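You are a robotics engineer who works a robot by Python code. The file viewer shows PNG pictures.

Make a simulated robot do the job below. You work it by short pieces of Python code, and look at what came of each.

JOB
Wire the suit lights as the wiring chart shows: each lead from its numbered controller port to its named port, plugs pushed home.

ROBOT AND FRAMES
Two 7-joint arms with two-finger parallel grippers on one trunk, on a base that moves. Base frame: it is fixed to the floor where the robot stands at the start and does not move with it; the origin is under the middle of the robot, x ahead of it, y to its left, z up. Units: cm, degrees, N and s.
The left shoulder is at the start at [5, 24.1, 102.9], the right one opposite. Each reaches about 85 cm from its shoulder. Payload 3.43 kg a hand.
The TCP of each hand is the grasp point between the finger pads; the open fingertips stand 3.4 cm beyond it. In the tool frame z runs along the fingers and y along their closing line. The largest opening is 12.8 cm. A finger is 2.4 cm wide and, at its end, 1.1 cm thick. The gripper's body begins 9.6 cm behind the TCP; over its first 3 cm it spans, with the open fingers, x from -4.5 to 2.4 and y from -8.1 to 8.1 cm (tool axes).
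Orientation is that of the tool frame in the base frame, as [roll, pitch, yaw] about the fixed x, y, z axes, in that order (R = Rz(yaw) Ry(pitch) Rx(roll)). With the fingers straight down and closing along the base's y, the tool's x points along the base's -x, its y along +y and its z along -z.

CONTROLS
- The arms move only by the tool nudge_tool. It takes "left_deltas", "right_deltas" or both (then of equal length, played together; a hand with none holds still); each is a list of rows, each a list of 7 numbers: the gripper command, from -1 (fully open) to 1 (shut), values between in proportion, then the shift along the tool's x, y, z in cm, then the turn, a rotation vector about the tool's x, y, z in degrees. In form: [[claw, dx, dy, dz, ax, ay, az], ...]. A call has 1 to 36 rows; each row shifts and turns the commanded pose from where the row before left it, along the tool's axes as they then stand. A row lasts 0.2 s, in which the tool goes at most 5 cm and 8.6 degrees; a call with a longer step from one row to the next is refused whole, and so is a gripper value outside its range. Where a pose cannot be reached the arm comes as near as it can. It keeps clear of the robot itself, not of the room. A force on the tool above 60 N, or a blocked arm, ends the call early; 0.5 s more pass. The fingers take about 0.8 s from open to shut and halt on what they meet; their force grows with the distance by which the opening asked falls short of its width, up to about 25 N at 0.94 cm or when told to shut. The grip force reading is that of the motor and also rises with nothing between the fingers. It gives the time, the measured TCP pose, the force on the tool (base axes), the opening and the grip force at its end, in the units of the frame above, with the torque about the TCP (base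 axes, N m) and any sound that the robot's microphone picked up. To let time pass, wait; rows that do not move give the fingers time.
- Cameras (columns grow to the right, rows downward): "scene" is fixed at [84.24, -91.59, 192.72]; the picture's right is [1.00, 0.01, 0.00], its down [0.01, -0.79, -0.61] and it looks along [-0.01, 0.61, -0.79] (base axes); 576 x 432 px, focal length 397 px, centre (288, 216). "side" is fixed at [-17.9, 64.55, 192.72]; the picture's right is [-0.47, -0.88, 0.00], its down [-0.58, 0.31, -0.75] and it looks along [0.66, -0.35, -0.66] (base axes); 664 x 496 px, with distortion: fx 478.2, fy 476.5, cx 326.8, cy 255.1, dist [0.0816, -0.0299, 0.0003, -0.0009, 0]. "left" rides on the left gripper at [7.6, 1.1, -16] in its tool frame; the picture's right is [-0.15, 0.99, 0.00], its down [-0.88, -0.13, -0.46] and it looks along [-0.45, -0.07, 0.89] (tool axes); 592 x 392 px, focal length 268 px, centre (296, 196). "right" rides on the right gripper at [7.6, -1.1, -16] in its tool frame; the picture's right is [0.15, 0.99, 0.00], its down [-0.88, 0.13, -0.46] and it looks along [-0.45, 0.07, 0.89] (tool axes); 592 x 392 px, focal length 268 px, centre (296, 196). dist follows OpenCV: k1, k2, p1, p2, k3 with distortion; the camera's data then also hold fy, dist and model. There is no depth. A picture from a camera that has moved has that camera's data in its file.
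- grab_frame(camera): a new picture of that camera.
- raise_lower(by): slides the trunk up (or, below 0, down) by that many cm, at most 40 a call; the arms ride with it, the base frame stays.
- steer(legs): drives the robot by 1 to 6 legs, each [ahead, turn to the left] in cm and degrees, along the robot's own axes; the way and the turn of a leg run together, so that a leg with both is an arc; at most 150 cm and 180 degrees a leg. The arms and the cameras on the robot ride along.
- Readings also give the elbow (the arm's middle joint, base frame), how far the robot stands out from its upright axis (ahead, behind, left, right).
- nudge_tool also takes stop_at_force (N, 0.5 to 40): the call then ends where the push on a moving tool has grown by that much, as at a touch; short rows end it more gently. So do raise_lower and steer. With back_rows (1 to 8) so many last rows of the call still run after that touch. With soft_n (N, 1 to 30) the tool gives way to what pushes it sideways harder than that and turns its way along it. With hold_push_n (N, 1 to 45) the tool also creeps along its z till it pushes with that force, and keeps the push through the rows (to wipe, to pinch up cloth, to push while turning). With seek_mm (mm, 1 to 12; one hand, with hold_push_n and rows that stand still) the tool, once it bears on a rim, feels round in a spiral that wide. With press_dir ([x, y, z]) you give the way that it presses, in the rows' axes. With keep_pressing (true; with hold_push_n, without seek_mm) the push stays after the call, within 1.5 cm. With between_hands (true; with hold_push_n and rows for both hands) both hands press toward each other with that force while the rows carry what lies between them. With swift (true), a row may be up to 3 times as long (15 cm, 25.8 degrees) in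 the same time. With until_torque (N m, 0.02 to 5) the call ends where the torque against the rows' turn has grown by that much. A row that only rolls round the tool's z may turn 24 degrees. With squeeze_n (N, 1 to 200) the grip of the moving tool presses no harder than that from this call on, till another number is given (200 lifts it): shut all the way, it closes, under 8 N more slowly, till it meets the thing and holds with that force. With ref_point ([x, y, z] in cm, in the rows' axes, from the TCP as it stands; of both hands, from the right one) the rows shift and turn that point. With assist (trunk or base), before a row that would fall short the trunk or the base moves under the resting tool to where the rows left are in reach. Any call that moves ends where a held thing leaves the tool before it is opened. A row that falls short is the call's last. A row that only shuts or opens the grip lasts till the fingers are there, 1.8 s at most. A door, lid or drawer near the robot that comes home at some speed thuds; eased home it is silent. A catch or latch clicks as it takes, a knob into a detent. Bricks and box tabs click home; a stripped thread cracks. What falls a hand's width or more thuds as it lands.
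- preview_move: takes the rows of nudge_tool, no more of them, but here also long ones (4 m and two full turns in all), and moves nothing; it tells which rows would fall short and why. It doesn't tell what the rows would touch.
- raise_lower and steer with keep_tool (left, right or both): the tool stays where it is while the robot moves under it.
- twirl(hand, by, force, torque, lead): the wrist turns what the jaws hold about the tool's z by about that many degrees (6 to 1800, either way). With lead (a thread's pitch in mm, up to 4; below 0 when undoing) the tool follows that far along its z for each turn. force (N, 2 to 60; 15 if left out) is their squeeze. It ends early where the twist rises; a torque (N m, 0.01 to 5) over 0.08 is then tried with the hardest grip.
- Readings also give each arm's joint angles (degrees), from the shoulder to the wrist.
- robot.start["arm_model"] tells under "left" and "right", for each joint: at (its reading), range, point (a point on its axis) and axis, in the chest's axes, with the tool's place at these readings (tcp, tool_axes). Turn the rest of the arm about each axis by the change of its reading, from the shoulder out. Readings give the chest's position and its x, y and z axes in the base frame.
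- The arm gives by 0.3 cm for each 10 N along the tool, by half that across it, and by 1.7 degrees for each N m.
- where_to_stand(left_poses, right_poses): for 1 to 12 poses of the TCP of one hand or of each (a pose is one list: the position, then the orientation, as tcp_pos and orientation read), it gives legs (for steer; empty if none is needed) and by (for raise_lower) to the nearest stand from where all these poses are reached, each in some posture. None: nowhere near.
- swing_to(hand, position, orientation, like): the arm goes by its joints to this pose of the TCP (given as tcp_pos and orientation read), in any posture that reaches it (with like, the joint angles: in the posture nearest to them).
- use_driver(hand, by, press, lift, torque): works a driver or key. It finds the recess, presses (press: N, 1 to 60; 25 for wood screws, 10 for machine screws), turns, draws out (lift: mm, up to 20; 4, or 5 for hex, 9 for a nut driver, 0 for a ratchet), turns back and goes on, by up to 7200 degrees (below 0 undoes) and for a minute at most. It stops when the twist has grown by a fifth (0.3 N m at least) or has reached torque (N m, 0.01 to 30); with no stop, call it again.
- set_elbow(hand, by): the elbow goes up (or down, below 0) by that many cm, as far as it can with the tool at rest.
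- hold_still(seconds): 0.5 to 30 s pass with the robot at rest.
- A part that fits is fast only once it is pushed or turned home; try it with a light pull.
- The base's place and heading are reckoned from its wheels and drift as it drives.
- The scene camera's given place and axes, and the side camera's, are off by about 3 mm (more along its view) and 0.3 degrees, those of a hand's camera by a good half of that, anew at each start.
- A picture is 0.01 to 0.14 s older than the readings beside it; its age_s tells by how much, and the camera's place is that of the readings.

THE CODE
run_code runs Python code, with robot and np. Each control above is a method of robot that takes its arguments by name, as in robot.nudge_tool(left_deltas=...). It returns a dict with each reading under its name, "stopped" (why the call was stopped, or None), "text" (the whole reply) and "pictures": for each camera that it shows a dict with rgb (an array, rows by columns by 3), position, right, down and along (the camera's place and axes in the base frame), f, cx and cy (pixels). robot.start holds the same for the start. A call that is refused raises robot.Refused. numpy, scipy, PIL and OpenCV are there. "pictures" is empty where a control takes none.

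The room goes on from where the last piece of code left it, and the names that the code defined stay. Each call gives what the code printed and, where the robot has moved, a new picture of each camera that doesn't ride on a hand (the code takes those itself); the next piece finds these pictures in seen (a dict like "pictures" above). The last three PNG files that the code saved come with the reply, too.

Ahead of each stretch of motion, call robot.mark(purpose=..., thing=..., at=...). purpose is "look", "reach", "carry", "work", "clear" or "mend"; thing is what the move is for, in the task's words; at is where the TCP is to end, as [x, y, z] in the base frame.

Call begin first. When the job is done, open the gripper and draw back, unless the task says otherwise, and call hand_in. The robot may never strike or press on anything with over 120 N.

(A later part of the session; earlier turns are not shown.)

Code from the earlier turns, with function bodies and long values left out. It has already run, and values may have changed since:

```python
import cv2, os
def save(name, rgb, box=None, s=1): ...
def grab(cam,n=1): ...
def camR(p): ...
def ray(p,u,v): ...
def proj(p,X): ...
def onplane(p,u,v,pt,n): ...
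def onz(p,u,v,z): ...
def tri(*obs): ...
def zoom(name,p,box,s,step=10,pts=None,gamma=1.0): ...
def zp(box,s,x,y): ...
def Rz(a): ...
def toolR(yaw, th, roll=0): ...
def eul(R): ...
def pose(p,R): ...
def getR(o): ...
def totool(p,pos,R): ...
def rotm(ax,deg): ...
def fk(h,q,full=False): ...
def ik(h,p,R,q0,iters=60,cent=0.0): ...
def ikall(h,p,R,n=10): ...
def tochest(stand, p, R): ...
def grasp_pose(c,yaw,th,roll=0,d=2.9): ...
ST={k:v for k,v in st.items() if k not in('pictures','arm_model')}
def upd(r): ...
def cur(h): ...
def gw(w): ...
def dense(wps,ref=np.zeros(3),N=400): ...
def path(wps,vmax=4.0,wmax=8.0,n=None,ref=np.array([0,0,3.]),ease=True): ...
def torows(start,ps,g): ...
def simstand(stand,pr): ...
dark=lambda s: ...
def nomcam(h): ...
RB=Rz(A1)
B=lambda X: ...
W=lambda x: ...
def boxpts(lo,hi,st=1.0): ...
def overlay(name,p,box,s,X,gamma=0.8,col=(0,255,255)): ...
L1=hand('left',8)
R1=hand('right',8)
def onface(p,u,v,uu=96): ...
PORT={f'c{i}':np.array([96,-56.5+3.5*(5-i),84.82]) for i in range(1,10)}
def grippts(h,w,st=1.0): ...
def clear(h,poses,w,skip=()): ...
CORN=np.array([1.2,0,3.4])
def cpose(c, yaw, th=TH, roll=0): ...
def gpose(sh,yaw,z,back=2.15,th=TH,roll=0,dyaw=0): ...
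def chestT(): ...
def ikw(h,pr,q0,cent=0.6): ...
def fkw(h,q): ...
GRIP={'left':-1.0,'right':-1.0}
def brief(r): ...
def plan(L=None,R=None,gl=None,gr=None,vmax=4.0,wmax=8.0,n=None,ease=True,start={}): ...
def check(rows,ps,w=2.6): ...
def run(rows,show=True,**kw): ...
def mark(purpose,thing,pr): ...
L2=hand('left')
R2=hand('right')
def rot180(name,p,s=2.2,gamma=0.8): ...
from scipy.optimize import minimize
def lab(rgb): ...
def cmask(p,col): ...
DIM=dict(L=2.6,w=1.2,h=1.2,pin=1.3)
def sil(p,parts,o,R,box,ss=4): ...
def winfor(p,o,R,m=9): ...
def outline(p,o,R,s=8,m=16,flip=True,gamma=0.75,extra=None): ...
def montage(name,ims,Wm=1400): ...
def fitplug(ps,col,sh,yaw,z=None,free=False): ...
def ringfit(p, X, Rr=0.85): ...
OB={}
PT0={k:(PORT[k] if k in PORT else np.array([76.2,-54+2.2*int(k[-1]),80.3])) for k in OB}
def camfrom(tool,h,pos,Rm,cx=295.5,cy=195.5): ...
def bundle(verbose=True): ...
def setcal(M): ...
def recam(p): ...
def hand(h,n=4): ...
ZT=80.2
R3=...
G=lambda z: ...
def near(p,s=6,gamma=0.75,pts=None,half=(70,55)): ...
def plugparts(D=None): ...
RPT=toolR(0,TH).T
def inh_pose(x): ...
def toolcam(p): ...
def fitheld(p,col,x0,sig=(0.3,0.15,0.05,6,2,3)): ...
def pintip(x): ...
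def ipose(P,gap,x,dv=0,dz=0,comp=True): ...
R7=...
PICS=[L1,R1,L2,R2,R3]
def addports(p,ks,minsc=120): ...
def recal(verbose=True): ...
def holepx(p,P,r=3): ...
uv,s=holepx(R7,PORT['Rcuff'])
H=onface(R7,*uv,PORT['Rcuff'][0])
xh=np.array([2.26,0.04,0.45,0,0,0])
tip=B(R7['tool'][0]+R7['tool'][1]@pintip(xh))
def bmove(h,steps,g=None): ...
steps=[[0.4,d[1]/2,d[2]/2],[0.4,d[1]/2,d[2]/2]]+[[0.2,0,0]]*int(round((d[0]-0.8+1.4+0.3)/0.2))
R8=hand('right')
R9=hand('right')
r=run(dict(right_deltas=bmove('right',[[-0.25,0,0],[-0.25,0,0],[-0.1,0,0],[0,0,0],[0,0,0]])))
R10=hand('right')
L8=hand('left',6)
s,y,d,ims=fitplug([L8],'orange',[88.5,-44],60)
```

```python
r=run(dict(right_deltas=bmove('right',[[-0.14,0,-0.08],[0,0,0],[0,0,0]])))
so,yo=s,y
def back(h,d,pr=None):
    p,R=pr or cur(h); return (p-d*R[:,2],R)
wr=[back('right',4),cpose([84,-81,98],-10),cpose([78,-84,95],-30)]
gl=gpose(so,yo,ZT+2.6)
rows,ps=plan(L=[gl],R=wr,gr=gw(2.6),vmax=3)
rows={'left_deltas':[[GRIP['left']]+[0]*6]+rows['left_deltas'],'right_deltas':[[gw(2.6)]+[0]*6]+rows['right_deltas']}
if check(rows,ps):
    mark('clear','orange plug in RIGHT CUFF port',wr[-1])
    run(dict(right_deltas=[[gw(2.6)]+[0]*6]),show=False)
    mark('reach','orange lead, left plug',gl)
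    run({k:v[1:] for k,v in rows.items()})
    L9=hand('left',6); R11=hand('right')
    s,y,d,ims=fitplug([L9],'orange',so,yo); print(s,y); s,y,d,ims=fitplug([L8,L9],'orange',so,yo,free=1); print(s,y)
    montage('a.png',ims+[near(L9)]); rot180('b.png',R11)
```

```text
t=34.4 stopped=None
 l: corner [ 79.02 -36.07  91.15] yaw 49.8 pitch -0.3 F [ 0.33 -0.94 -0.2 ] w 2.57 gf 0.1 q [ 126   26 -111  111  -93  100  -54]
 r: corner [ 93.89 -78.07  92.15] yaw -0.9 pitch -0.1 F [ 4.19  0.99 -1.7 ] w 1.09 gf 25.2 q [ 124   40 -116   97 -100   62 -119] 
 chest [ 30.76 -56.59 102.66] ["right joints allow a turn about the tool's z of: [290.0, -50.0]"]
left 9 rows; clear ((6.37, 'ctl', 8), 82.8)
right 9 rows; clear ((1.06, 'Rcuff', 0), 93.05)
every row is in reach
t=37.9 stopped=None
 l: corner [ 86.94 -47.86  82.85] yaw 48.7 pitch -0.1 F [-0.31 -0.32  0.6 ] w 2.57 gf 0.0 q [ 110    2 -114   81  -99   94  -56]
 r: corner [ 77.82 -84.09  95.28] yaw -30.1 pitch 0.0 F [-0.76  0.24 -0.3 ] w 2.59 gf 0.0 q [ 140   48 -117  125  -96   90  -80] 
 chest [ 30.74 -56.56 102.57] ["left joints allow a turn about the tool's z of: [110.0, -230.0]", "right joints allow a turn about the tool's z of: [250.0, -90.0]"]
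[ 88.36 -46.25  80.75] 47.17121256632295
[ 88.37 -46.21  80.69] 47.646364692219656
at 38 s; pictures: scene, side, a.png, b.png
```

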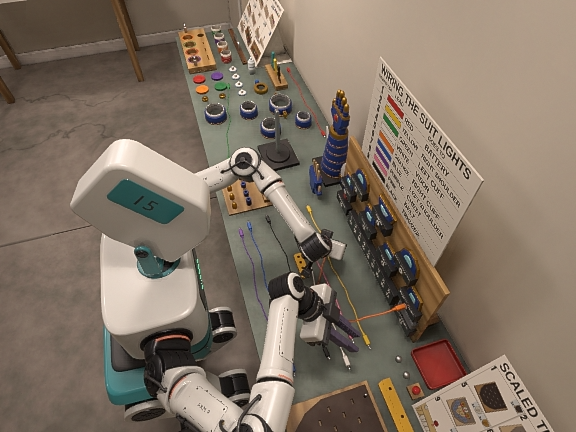

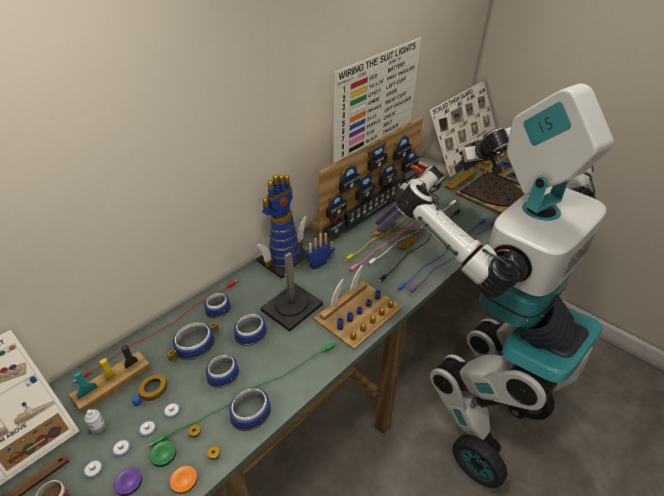

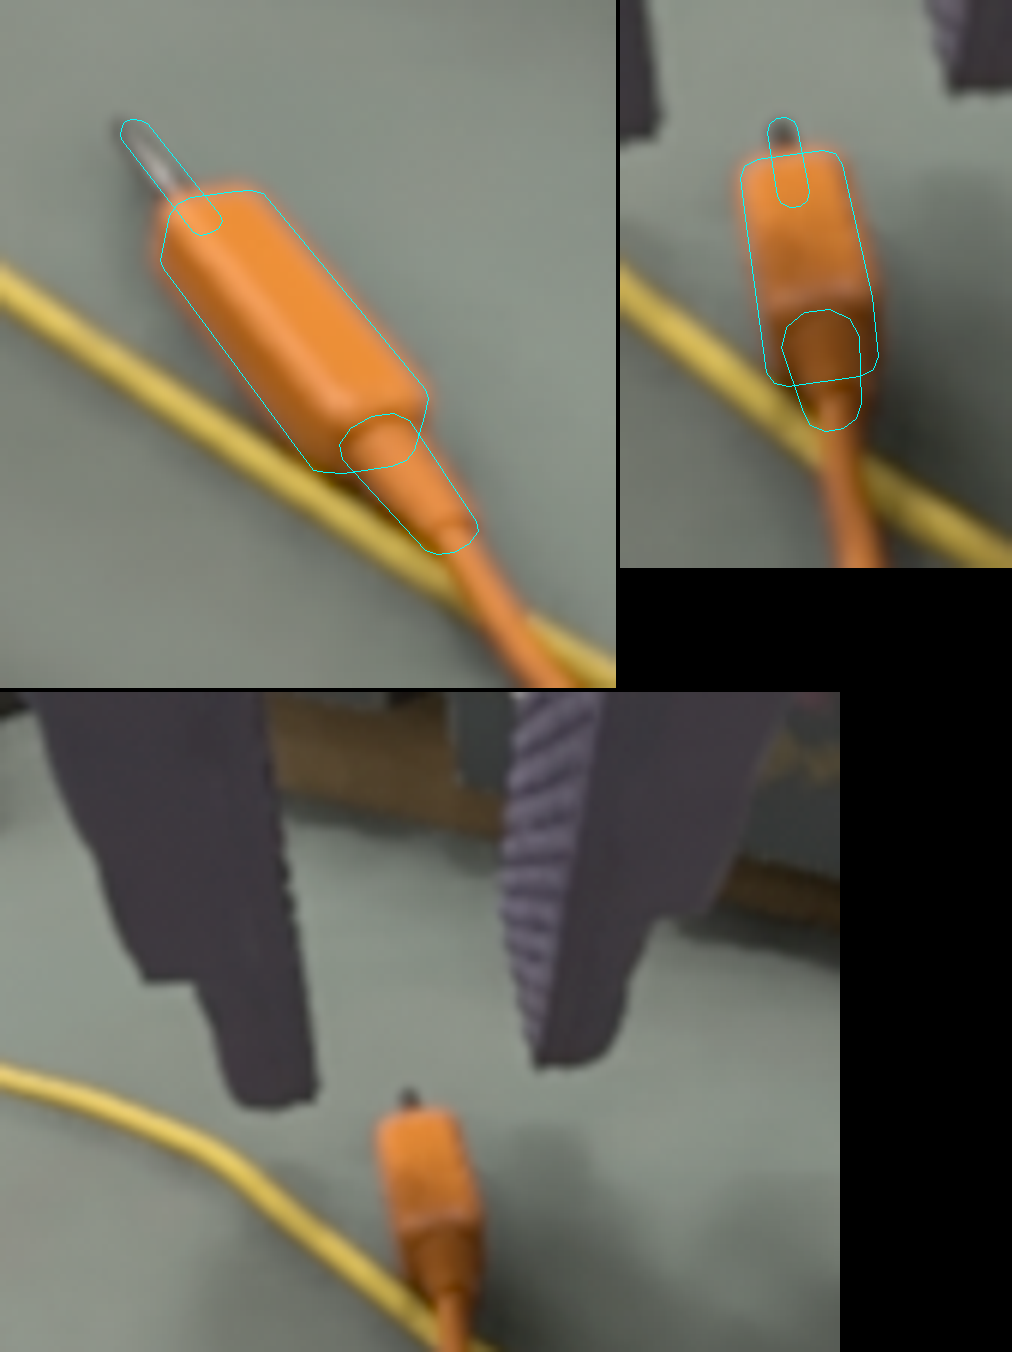

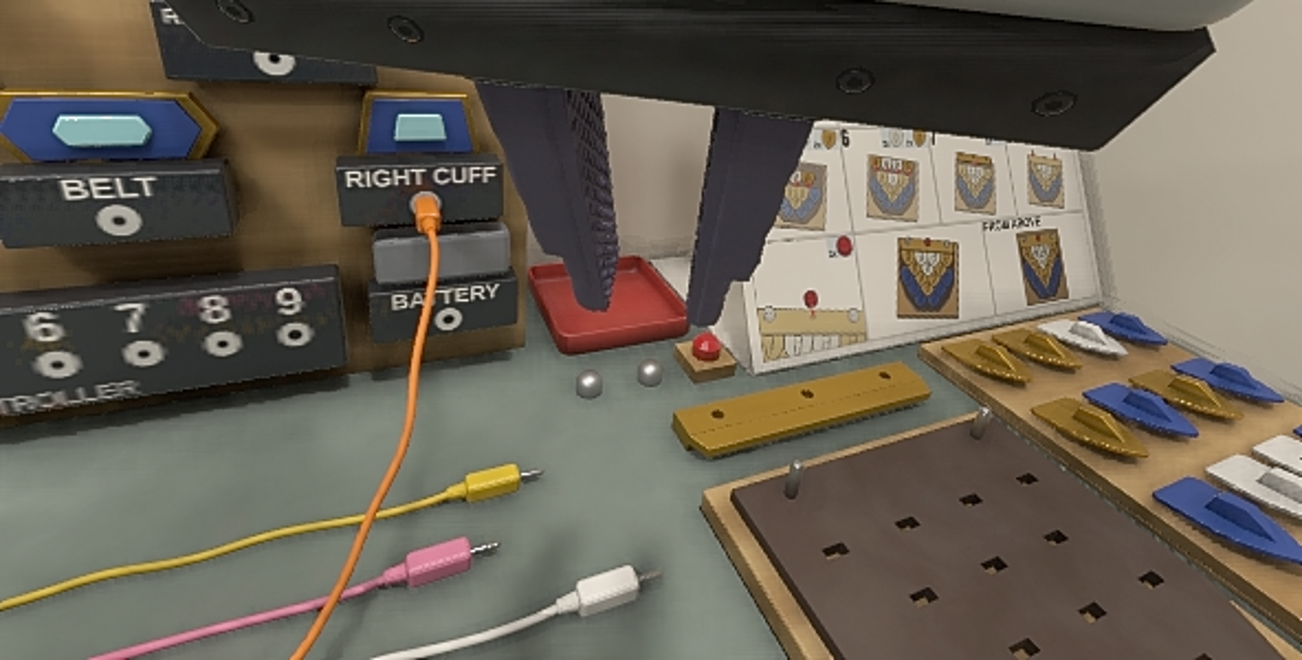

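```python
so,yo=s,y
side=np.array([np.sin(np.radians(yo)),-np.cos(np.radians(yo)),0])
ps=[gpose(so,yo,z,back=1.9) for z in (82.2,81.4,80.8,80.55,80.5)]+[gpose(so+side*d,yo,80.5,back=1.9) for d in (0.3,0.7,1.1,1.5,1.8,1.9)]
gs=[gw(2.6)]*5+[gw(1.9)]*6
mark('reach','orange lead, left plug',ps[-1])
r=run(dict(left_deltas=torows(cur('left'),ps,gs)),stop_at_force=4)
L10=hand('left',6)
s,y,d,ims=fitplug([L10],'orange',so+side*1.5,yo); print(s,y); montage('a.png',ims+[near(L10)])
```

```text
t=40.6 stopped=None
 l: corner [ 88.4  -48.77  80.56] yaw 47.3 pitch -0.0 F [ 0.52 -1.   -0.2 ] w 1.88 gf 0.1 q [ 107    0 -115   77 -101   91  -58]
 r: corner [ 77.83 -83.9   95.15] yaw -30.2 pitch 0.2 F [ 0.61 -0.4  -0.7 ] w 2.59 gf 0.0 q [ 140   48 -117  125  -96   90  -80] 
 chest [ 30.74 -56.56 102.57] ["left joints allow a turn about the tool's z of: [110.0, -240.0]"]
[ 89.74 -46.96  80.75] 44.42401502812946
at 41 s; pictures: scene, side, a.png
```

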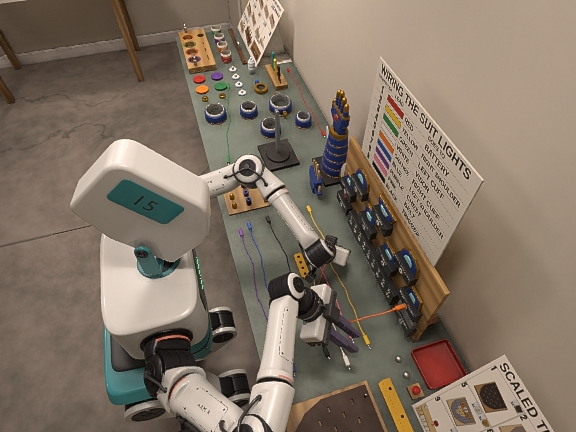

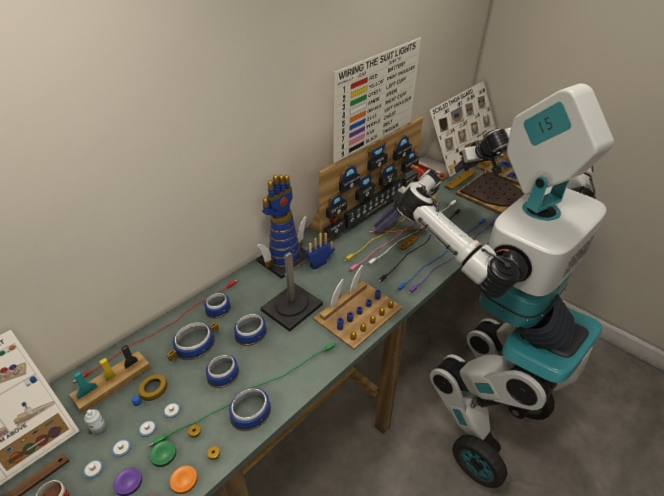

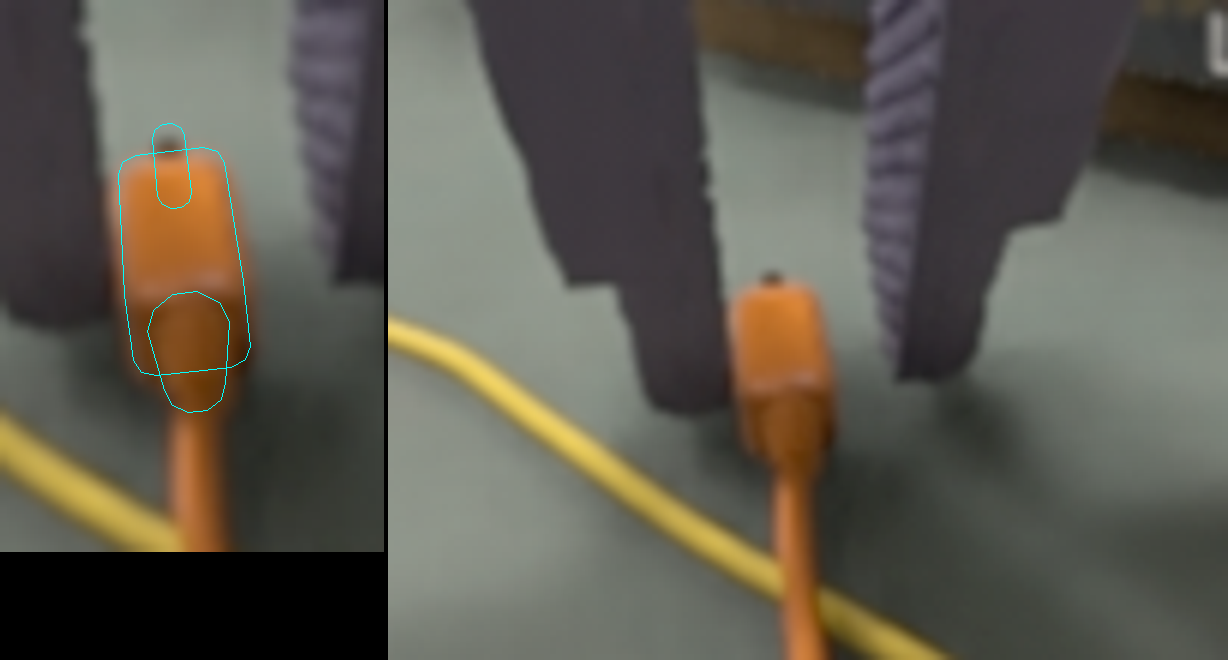

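```python
from scipy.ndimage import map_coordinates
def frontedge(p,col,o,R):
    # how far (cm, along the plug) the seen front edge of the top face lies ahead of the model's
    xs=np.arange(-1.1,1.1,0.02); prof=0
    for yy in (-0.3,-0.22,0.22,0.3):
        uv=proj(p,np.stack([xs,np.full_like(xs,yy),np.full_like(xs,DIM['h']/2)],1)@R.T+o)
        prof=prof+np.stack([map_coordinates(p['rgb'][...,c].astype(float),[uv[:,1],uv[:,0]],order=1,mode='nearest') for c in range(3)],1)/4
    if col not in('white','black'): prof=prof-prof.mean(1,keepdims=True)
    a,b=prof[:18].mean(0),prof[-25:].mean(0); t=(prof-b)@(a-b)/((a-b)@(a-b))
    i=np.where(t[18:]<0.5)[0][0]+18; x=xs[i-1]+0.02*(t[i-1]-0.5)/(t[i-1]-t[i])
    return x+0.12
def heldalong(p,col,x):
    x=np.array(x,float)
    for i in range(2): x[0]+=frontedge(toolcam(p),col,*inh_pose(x))
    return x
print('ref',heldalong(R7,'orange',[2.26,0.04,0.5,0,0,0]),heldalong(R9,'orange',[2.26,0.04,0.5,0,0,0]))
dx=frontedge(L10,'orange',W(s),RB@Rz(y)); print(dx)
so=s+dx*Rz(y)[:,0]; yo=46.5
c=B(cur('left')[0]+cur('left')[1]@CORN); print('ahead',(so-c)@Rz(yo)[:,0],'side',(so-c)@Rz(yo)[:,1])
side=np.array([np.sin(np.radians(yo)),-np.cos(np.radians(yo)),0])
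ps=[gpose(so+side*0.25,yo,z,back=2.15) for z in np.arange(80.45,79.7,-0.1)]
r=run(dict(left_deltas=torows(cur('left'),ps,gw(1.9))),stop_at_force=2)
```

```text
ref [2.26 0.04 0.5  0.   0.   0.  ] [2.21 0.04 0.5  0.   0.   0.  ]
-0.15360386676092191
ahead 2.083229570385517 side 0.280383358708511
t=42.6 stopped=stopped in row 7 (left hand): the force on the tool changed by as much as was asked; the commanded pose now lies on the row's line, as far along as the tool got
 l: corner [ 88.44 -48.81  79.94] yaw 46.6 pitch 0.0 F [1.01 0.21 0.6 ] w 1.88 gf 0.1 q [ 107    0 -115   77 -102   91  -57]
 r: corner [ 77.83 -83.9   95.15] yaw -30.2 pitch 0.2 F [ 1.34 -0.42  0.2 ] w 2.59 gf 0.0 q [ 140   48 -117  125  -96   90  -80] 
 chest [ 30.74 -56.56 102.57] ["left joints allow a turn about the tool's z of: [110.0, -240.0]", "stopped in row 7 (left hand): the force on the tool changed by as much as was asked; the commanded pose now lies on the row's line, as far along as the tool got"]
at 43 s; pictures: scene, side
```

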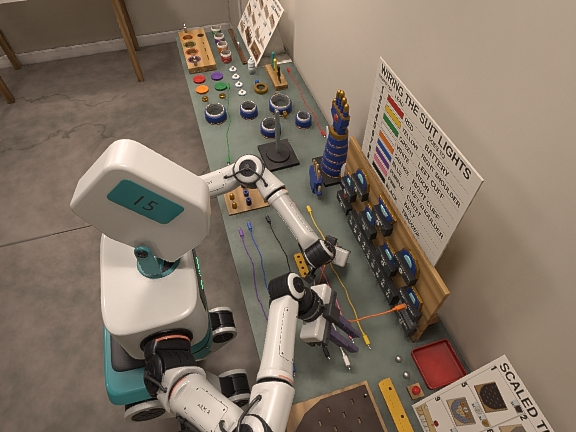

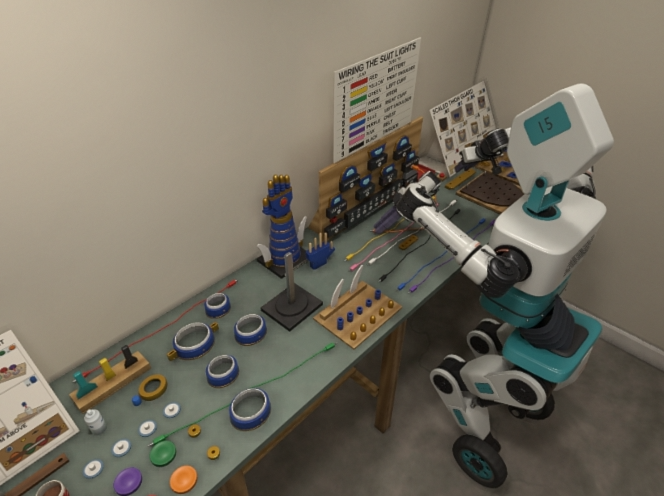

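```python
r=run(dict(left_deltas=[[1]+bmove('left',[[0,0,0.06]])[0][1:],[1,0,0,0,0,0,0]]))
L11=hand('left',6); zc=B(L11['tool'][0]+L11['tool'][1]@CORN)[2]; ZA=80.76
xl=heldalong(L11,'orange',[2.15,0,ZA-zc,0,0,0]); print(xl)
def showheld(p,x,extra=None): return outline(toolcam(p),*inh_pose(x),s=12,m=14,extra=extra)
im=showheld(L11,xl)
if abs(ST['left_grip_width']-1.08)<0.12 and abs(xl[0]-2.15)<0.25:
    g=ipose(PORT['c5'],1.3,xl)
    w=[cpose([88,-49.5,83],42),ipose(PORT['c5'],3.5,xl,dv=0.5,dz=0.3),g]
    rows,ps=plan(L=w,vmax=3)
    if check(rows,ps,1.1):
        mark('carry','orange plug to controller port 5',g); run(rows)
        L12=hand('left',8); xl=heldalong(L12,'orange',xl); print(xl)
        uv,sc=holepx(L12,PORT['c5']); H=onface(L12,*uv,PORT['c5'][0]); tip=B(L12['tool'][0]+L12['tool'][1]@pintip(xl)); print(H,sc,PORT['c5'],H-tip)
        montage('a.png',[im,showheld(L12,xl,[uv])]); rot180('b.png',L12)
```

```text
t=43.6 stopped=None
 l: corner [ 88.44 -48.81  79.94] yaw 46.6 pitch 0.0 F [0.66 0.42 0.8 ] w 1.09 gf 24.7 q [ 107    0 -115   77 -102   91  -57]
 r: corner [ 77.84 -83.9   95.16] yaw -30.2 pitch 0.2 F [-0.65  0.94  0.2 ] w 2.59 gf 0.2 q [ 140   48 -117  125  -96   90  -80] 
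 chest [ 30.74 -56.56 102.57] ["left joints allow a turn about the tool's z of: [110.0, -240.0]"]
[1.82 0.   0.81 0.   0.   0.  ]
at 44 s; pictures: scene, side
```

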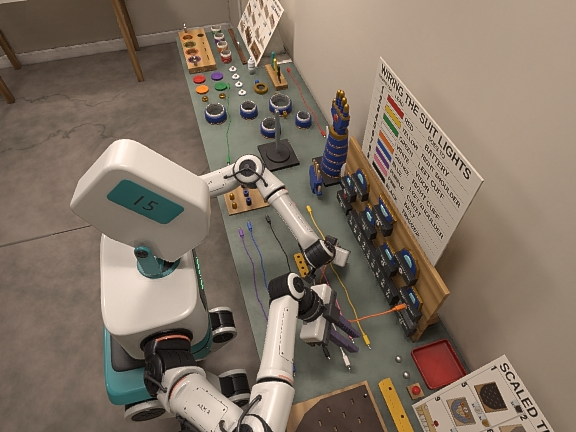

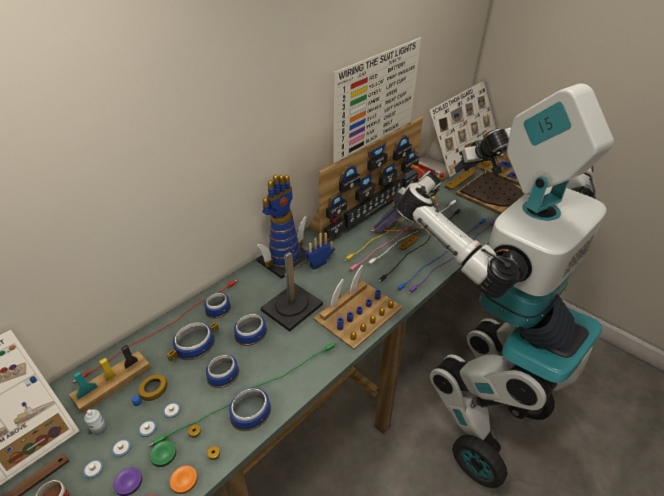

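```python
fc=proj(toolcam(L11),[[sx*1.13,sy*0.55,3.2] for sx in(1,-1) for sy in (1,-1)])
x2,im2=fitheld(L11,'orange',[2.1,0,0.75,0,0,0]); print(x2)
fc2=proj(toolcam(R7),[[sx*1.13,sy*0.55,3.2] for sx in(1,-1) for sy in (1,-1)])
montage('a.png',[showheld(L11,xl,fc),showheld(R7,[2.26,0.04,0.5,0,0,0],fc2),im2])
```

```text
[ 2.13 -0.07  0.68  2.22 -1.42 -0.91]
at 44 s; pictures: a.png
```

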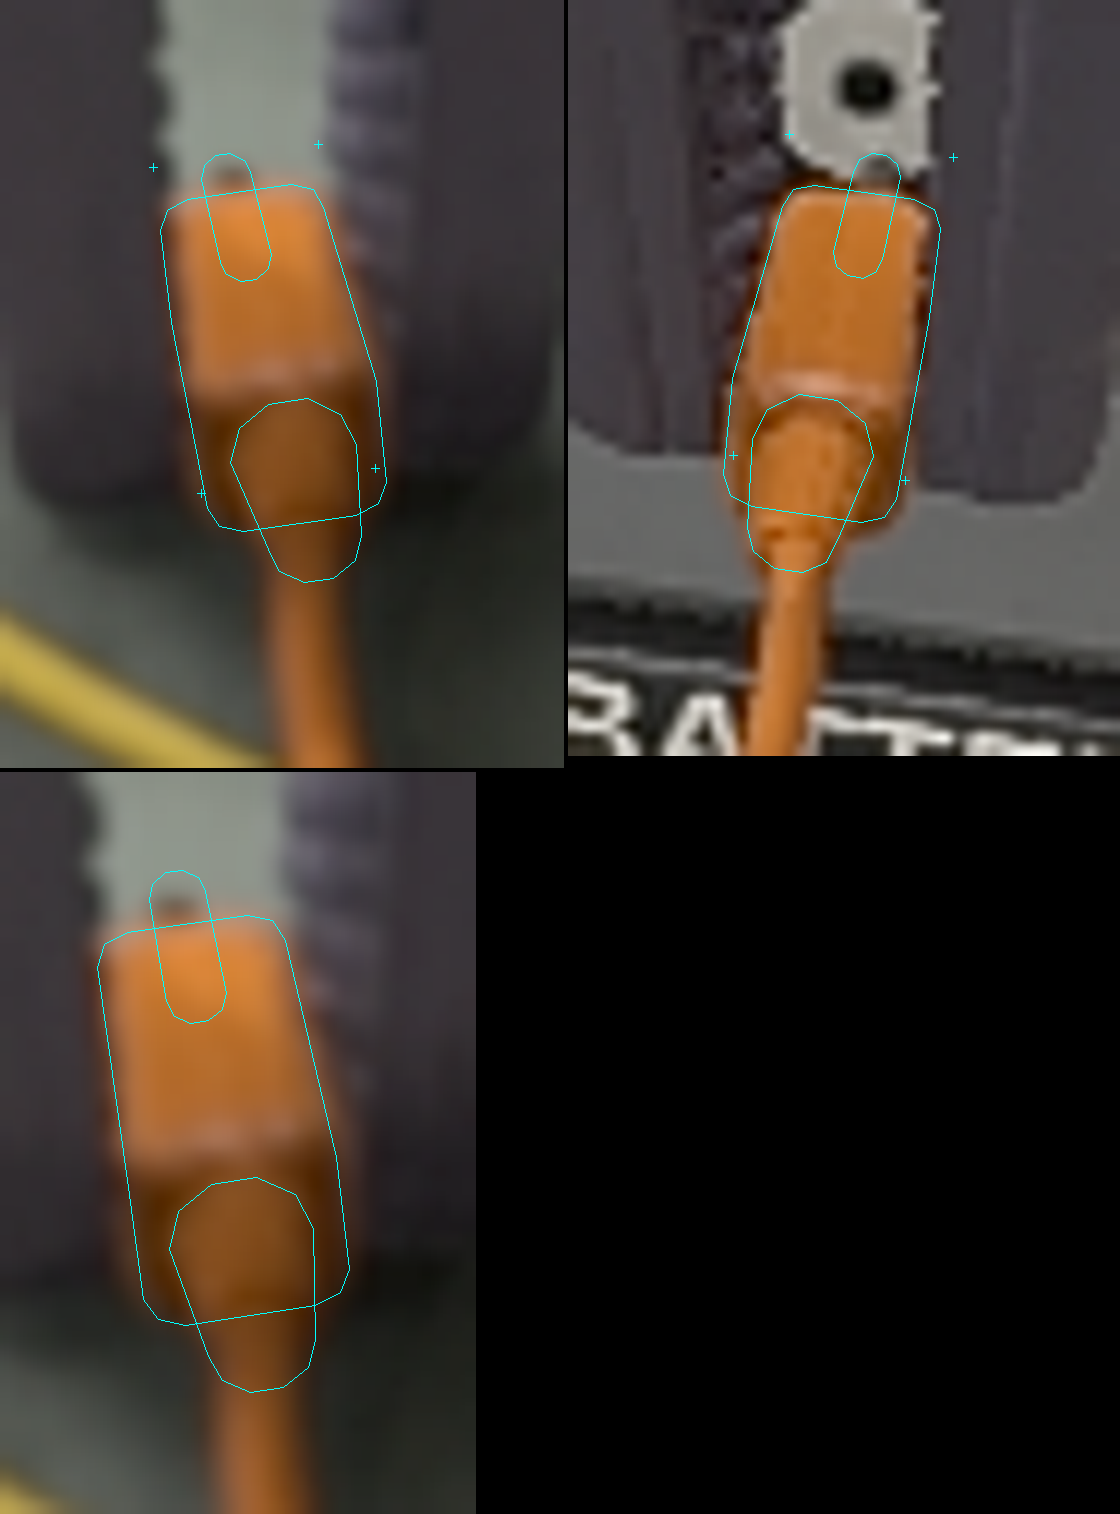

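```python
_fe=frontedge
def frontedge(p,col,o,R): return _fe(p,col,o,R)+(0.14 if p['h']=='left' else 0)
xl=heldalong(L11,'orange',[2.15,0,0.75,0,0,0]); print(xl)
g=ipose(PORT['c5'],1.3,xl)
w=[cpose([88,-49.5,83],42),ipose(PORT['c5'],3.5,xl,dv=0.5,dz=0.3),g]
rows,ps=plan(L=w,vmax=3)
if check(rows,ps,1.1):
    mark('carry','orange plug to controller port 5',g); run(rows)
    L12=hand('left',8); xl=heldalong(L12,'orange',xl); print(xl)
    uv,sc=holepx(L12,PORT['c5']); H=onface(L12,*uv,PORT['c5'][0]); tip=B(L12['tool'][0]+L12['tool'][1]@pintip(xl)); print(H,sc,PORT['c5'],H-tip)
    montage('a.png',[showheld(L12,xl,[uv])]); rot180('b.png',L12)
```

```text
[2.08 0.   0.75 0.   0.   0.  ]
left 9 rows; clear ((2.9, 'ctl', 8), 81.06)
every row is in reach
t=45.9 stopped=None
 l: corner [ 91.41 -56.72  84.45] yaw 0.2 pitch 0.0 F [ 0.41 -0.02 -0.1 ] w 1.08 gf 24.9 q [ 111   10 -110   89 -110   68  -92]
 r: corner [ 77.83 -83.89  95.16] yaw -30.2 pitch 0.2 F [-0.13  0.25  0.2 ] w 2.59 gf 0.1 q [ 140   48 -117  125  -96   90  -80] 
 chest [ 30.74 -56.56 102.57] ["left joints allow a turn about the tool's z of: [80.0, -300.0]"]
[2.11 0.   0.75 0.   0.   0.  ]
[ 96.29 -56.67  85.07] 63.90338134765625 [ 96.29 -56.62  85.02] [ 1.35  0.08 -0.13]
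at 46 s; pictures: scene, side, a.png, b.png
```

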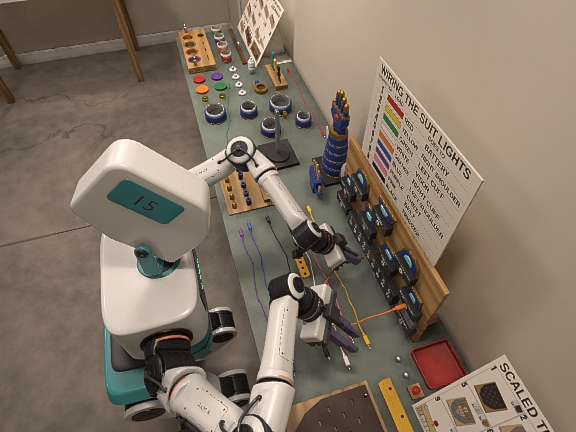

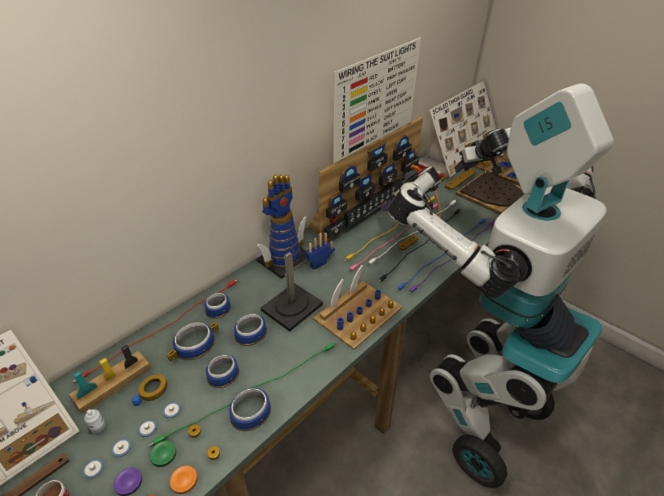

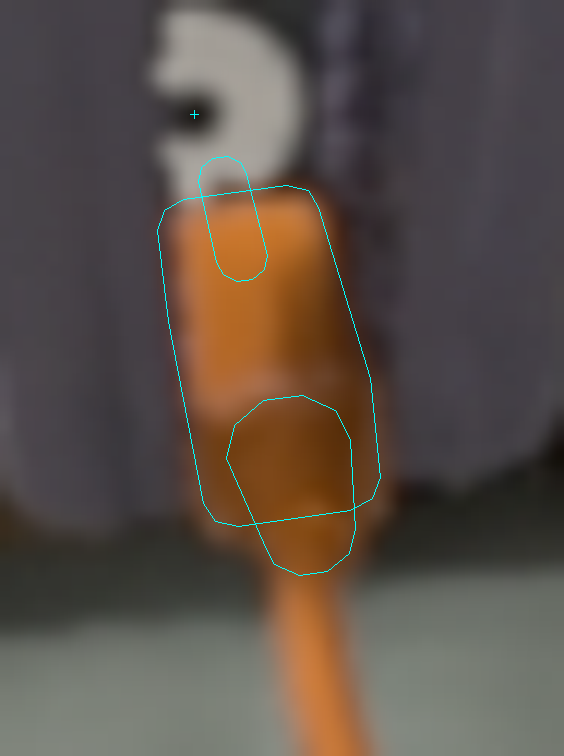

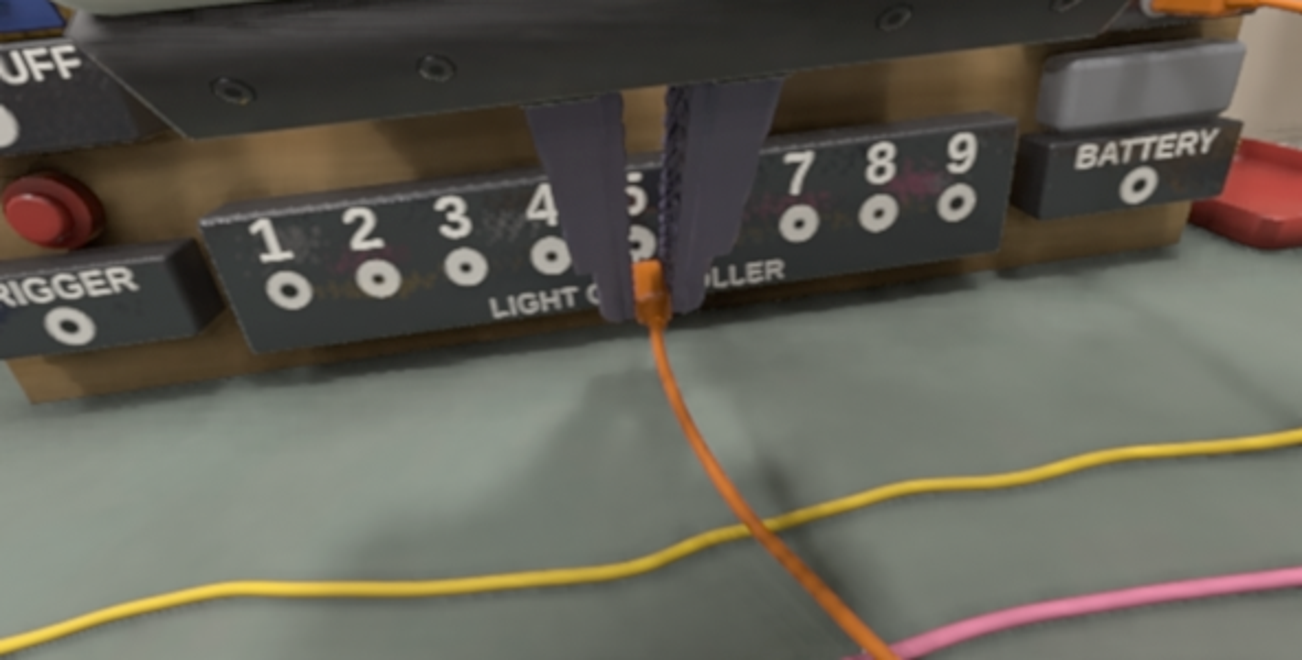

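```python
def Fb(h): return RB.T@np.array(ST[h+'_contact_force'])
def tipb(h,x): p,R=cur(h); return B(p+R@pintip(x))
def heard(r): return [l for l in r['text'].split('\n') if l.startswith('heard')]
LOG=[]
def insert(h,d,x,H,thing):
    t0=tipb(h,x); dep=lambda: tipb(h,x)-t0-d
    mark('work',thing,ipose(H,-1.4,x))
    rest=d[0]-0.8+0.6; n=int(np.ceil(rest/0.3))
    r=run({h+'_deltas':bmove(h,[[0.4,d[1]*0.6,d[2]*0.6],[0.4,d[1]*0.4,d[2]*0.4]]+[[rest/n,0,0]]*n)},show=False,stop_at_force=5)
    print('fed',dep(),Fb(h),r['stopped'] and 'STOP',heard(r))
    if dep()[0]<0.35: return False
    go=1.4-dep()[0]+0.62; n=int(np.ceil(go/0.2))
    r=run({h+'_deltas':bmove(h,[[go/n,0,0]]*n+[[0,0,0]]*2)},show=False,stop_at_force=22)
    hd=heard(r); print('pressed',dep(),Fb(h),r['stopped'] and 'STOP',hd,ST[h+'_grip_width'])
    if not hd: return False
    F=Fb(h); b=F[0]*0.05-0.16
    r=run({h+'_deltas':bmove(h,[[b/2,0,0],[b/2,0,0]]+[[0,0,0]]*2)},show=False)
    print('pulled',dep(),Fb(h),heard(r)); LOG.append((thing,dep(),Fb(h)))
    return True
ok=insert('left',H-tip,xl,H,'orange plug into controller port 5'); print(ok)
L13=hand('left',6); showheld(L13,xl).save('a.png')
```

```text
fed [0.14 0.06 0.03] [-1.56  0.7   1.5 ] STOP []
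False
at 48 s; pictures: scene, side, a.png
```

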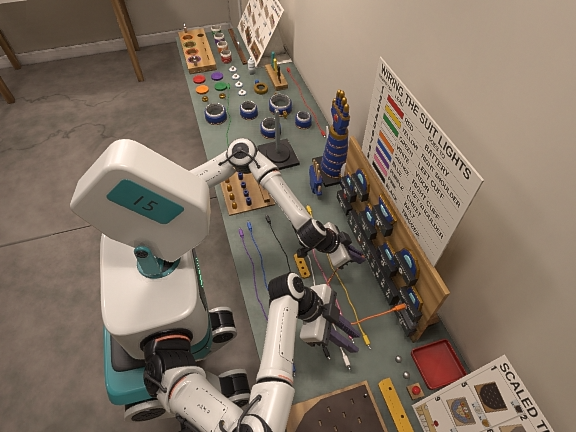

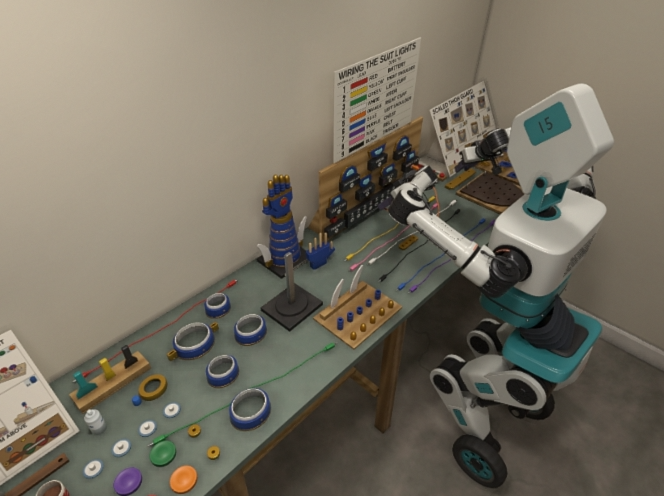

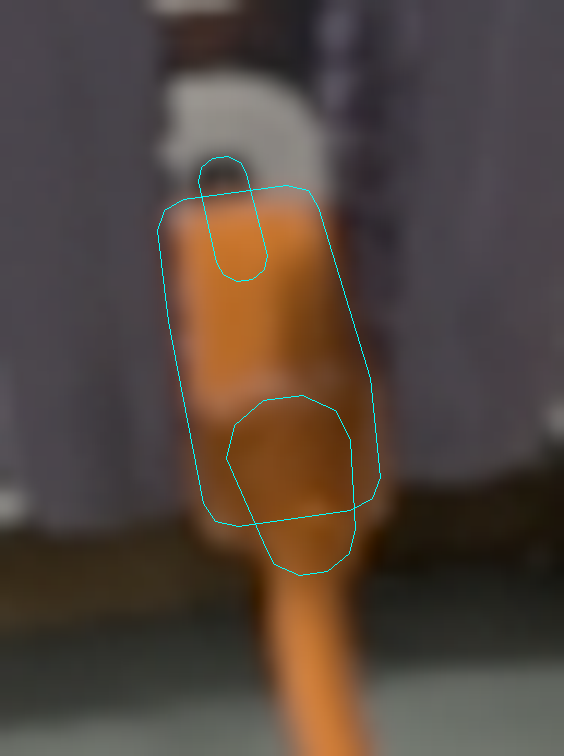

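```python
frontedge=_fe
def seat(h,x,ref,thing,pre=(0,0)):
    dep=lambda: tipb(h,x)-ref
    rest=0.65-dep()[0]
    if rest>0.25:
        n=int(np.ceil(rest/0.2))
        r=run({h+'_deltas':bmove(h,[[0,pre[0],pre[1]]]+[[rest/n,0,0]]*n)},show=False,stop_at_force=6)
        print('fed',dep(),Fb(h),r['stopped'] and 'STOP',heard(r))
        if dep()[0]<0.35: return False
    go=1.4-dep()[0]+0.62; n=int(np.ceil(go/0.2))
    r=run({h+'_deltas':bmove(h,[[go/n,0,0]]*n+[[0,0,0]]*2)},show=False,stop_at_force=22)
    hd=heard(r); print('pressed',dep(),Fb(h),r['stopped'] and 'STOP',hd,ST[h+'_grip_width'])
    if not hd: return False
    F=Fb(h); b=F[0]*0.05-0.16
    r=run({h+'_deltas':bmove(h,[[b/2,0,0],[b/2,0,0]]+[[0,0,0]]*2)},show=False)
    print('pulled',dep(),Fb(h),heard(r)); LOG.append((thing,dep(),Fb(h)))
    return True
ok=seat('left',xl,H,'orange c5',pre=(0.04,0.11)); print(ok)
L13=hand('left',6); showheld(L13,xl).save('a.png'); brief({'text':''})
```

```text
fed [0.52 0.13 0.07] [-4.43  0.24  3.  ] None []
pressed [1.41 0.19 0.14] [-15.79   2.43   3.  ] None ['heard: snap'] 1.08
pulled [1.42 0.1  0.08] [ 3.56 -2.69  0.3 ] []
True
t=None stopped=None
 l: corner [ 94.2  -56.58  84.37] yaw 0.1 pitch 0.4 F [ 3.56 -2.69  0.3 ] w 1.08 gf 24.7 q [ 109    8 -110   83 -110   66  -97]
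 r: corner [ 77.77 -83.93  95.19] yaw -30.1 pitch 0.1 F [-0.3   0.72  0.6 ] w 2.59 gf 0.0 q [ 140   48 -117  125  -96   90  -80] 
 chest [ 30.72 -56.62 102.6 ] ['']
at 52 s; pictures: scene, side, a.png
```

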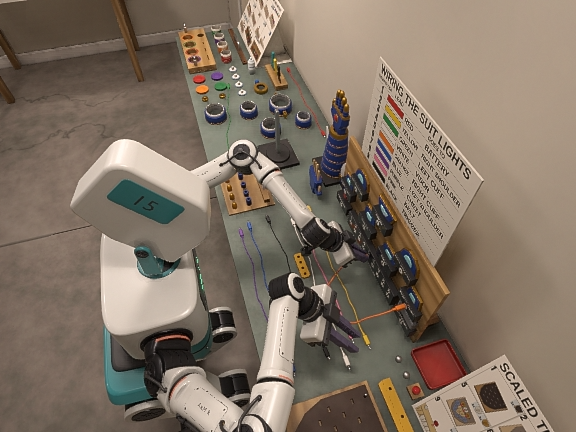

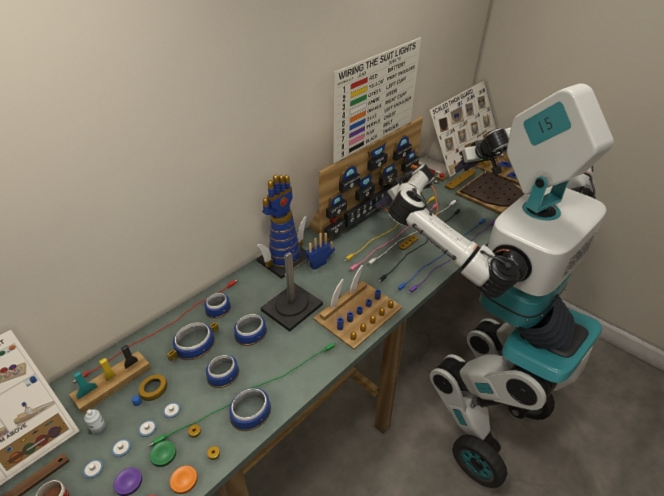

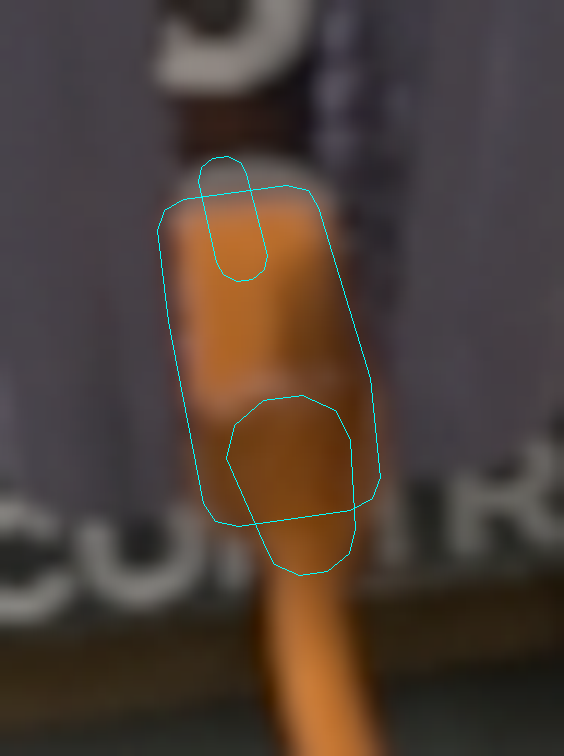

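```python
addports(L12,['c1','c2','c3','c7','c8','c9','trig','batt']); addports(L13,['c1','c2','c3','c7','c8','c9'])
addports(R10,['c5','c6','c7','c8','c9','belt','batt']); addports(R11,['c6','c7','c8','c9','belt','batt']); recal()
for p,k,nb,h0 in ((L13,'c5',['c2','c3','c7','c8'],0.68),(R10,'Rcuff',['c9','batt','belt'],0.5)):
    off=np.mean([ringfit(p,PORT[j])[0]-PORT[j] for j in nb],0)
    hole=PORT[k]+off; rel=RPT.T@(p['tool'][1].T@(W(hole)-p['tool'][0])-CORN)
    print(p['h'],'hole in plug frame',rel,'off',off,'along at that height',heldalong(p,'orange',[2.1,rel[1],rel[2],0,0,0]))
print(ringfit(R11,PORT['Rsh']))
for nm,ps,col,sh,yw in [('bkL',[L2,L8],'black',[70.8,-28.5],92),('bkR',[R3],'black',[73.7,-81],-87),('bkR',[R1],'black',[73.7,-81],-87),('bkL',[L1],'black',[70.8,-28.5],92)]:
    s,y,d,ims=fitplug(ps,col,sh,yw); print(nm,s,y)
S2=grab('scene',4); zoom('a.png',S2,(220,170,440,400),5,20)
```

```text
c1 [ 0.   -0.09  0.06] 242; c2 [ 0.   -0.07  0.06] 226; c3 [ 0.   -0.06  0.06] 231; c7 [ 0.   -0.03  0.05] 204; c8 [ 0.   -0.01  0.05] 202; c9 [ 0.   -0.01  0.05] 216; trig [ 0.   -0.11  0.04] 246; batt [ 0.   -0.    0.03] 221; 
c1 [0.   0.02 0.02] 243; c2 [0.   0.04 0.01] 225; c3 [ 0.    0.06 -0.  ] 236; c7 [ 0.    0.13 -0.  ] 215; c8 [ 0.    0.14 -0.01] 208; c9 [0.   0.16 0.  ] 231; 
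c5 [0.   0.   0.01] 225; c6 [0.   0.01 0.01] 231; c7 [0.   0.01 0.03] 245; c8 [0.   0.03 0.01] 243; c9 [0.   0.03 0.01] 241; belt [0.   0.01 0.  ] 252; batt [0.   0.07 0.  ] 224; 
c6 [ 0.   -0.1   0.01] 221; c7 [ 0.   -0.09  0.02] 227; c8 [ 0.   -0.11  0.02] 224; c9 [ 0.   -0.1   0.02] 219; belt [ 0.   -0.11  0.01] 250; batt [ 0.   -0.08  0.02] 250; 
rms 0.4451456774078086 mount [ 0.03  0.01 -0.1  -0.12  0.11 -0.13 -0.02  0.02 -0.34 -0.1  -0.04  0.11] board [  0.29 -56.62  85.06   0.25   3.5   -0.3 ] dp max [0.04 0.09 0.07 0.02 0.02 0.02]
left [  7.63   1.11 -16.1 ]
right [  7.58  -1.08 -16.34]
c1 [ 96.32 -42.61  85.06]; c2 [ 96.32 -46.11  85.06]; c3 [ 96.31 -49.61  85.06]; c4 [ 96.3  -53.11  85.06]; c5 [ 96.29 -56.62  85.06]; c6 [ 96.28 -60.12  85.06]; c7 [ 96.27 -63.62  85.06]; c8 [ 96.26 -67.12  85.06]; c9 [ 96.25 -70.62  85.06]; chest [ 96.3  -50.62  92.75]; belt [ 96.27 -64.12  92.76]; trig [ 96.35 -34.12  84.76]; Lcuff [ 96.34 -35.12  92.76]; Rcuff [ 96.23 -78.13  92.76]; batt [ 96.23 -79.12  84.76]; hole0 [ 76.28 -54.42  80.7 ]; hole1 [ 76.26 -52.21  80.66]; hole2 [ 76.25 -50.01  80.66]; hole3 [ 76.23 -47.8   80.67]; 
left hole in plug frame [ 2.06 -0.03  0.7 ] off [ 0.    0.09 -0.01] along at that height [ 2.09 -0.03  0.7   0.    0.    0.  ]
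right hole in plug frame [ 2.29 -0.02  0.53] off [ 0.    0.05 -0.01] along at that height [ 2.19 -0.02  0.53  0.    0.    0.  ]
(array([ 96.29, -71.68, 100.76]), array([466.84, 272.88]), np.float64(191.1430206298828))
bkL [ 70.76 -29.75  80.75] 93.04069079794125
bkR [ 74.48 -80.94  80.75] -90.06345613057124
bkR [ 73.9  -81.28  80.75] -86.42302793617918
bkL [ 70.89 -29.48  80.75] 92.66718486545432
at 52 s; pictures: a.png
```

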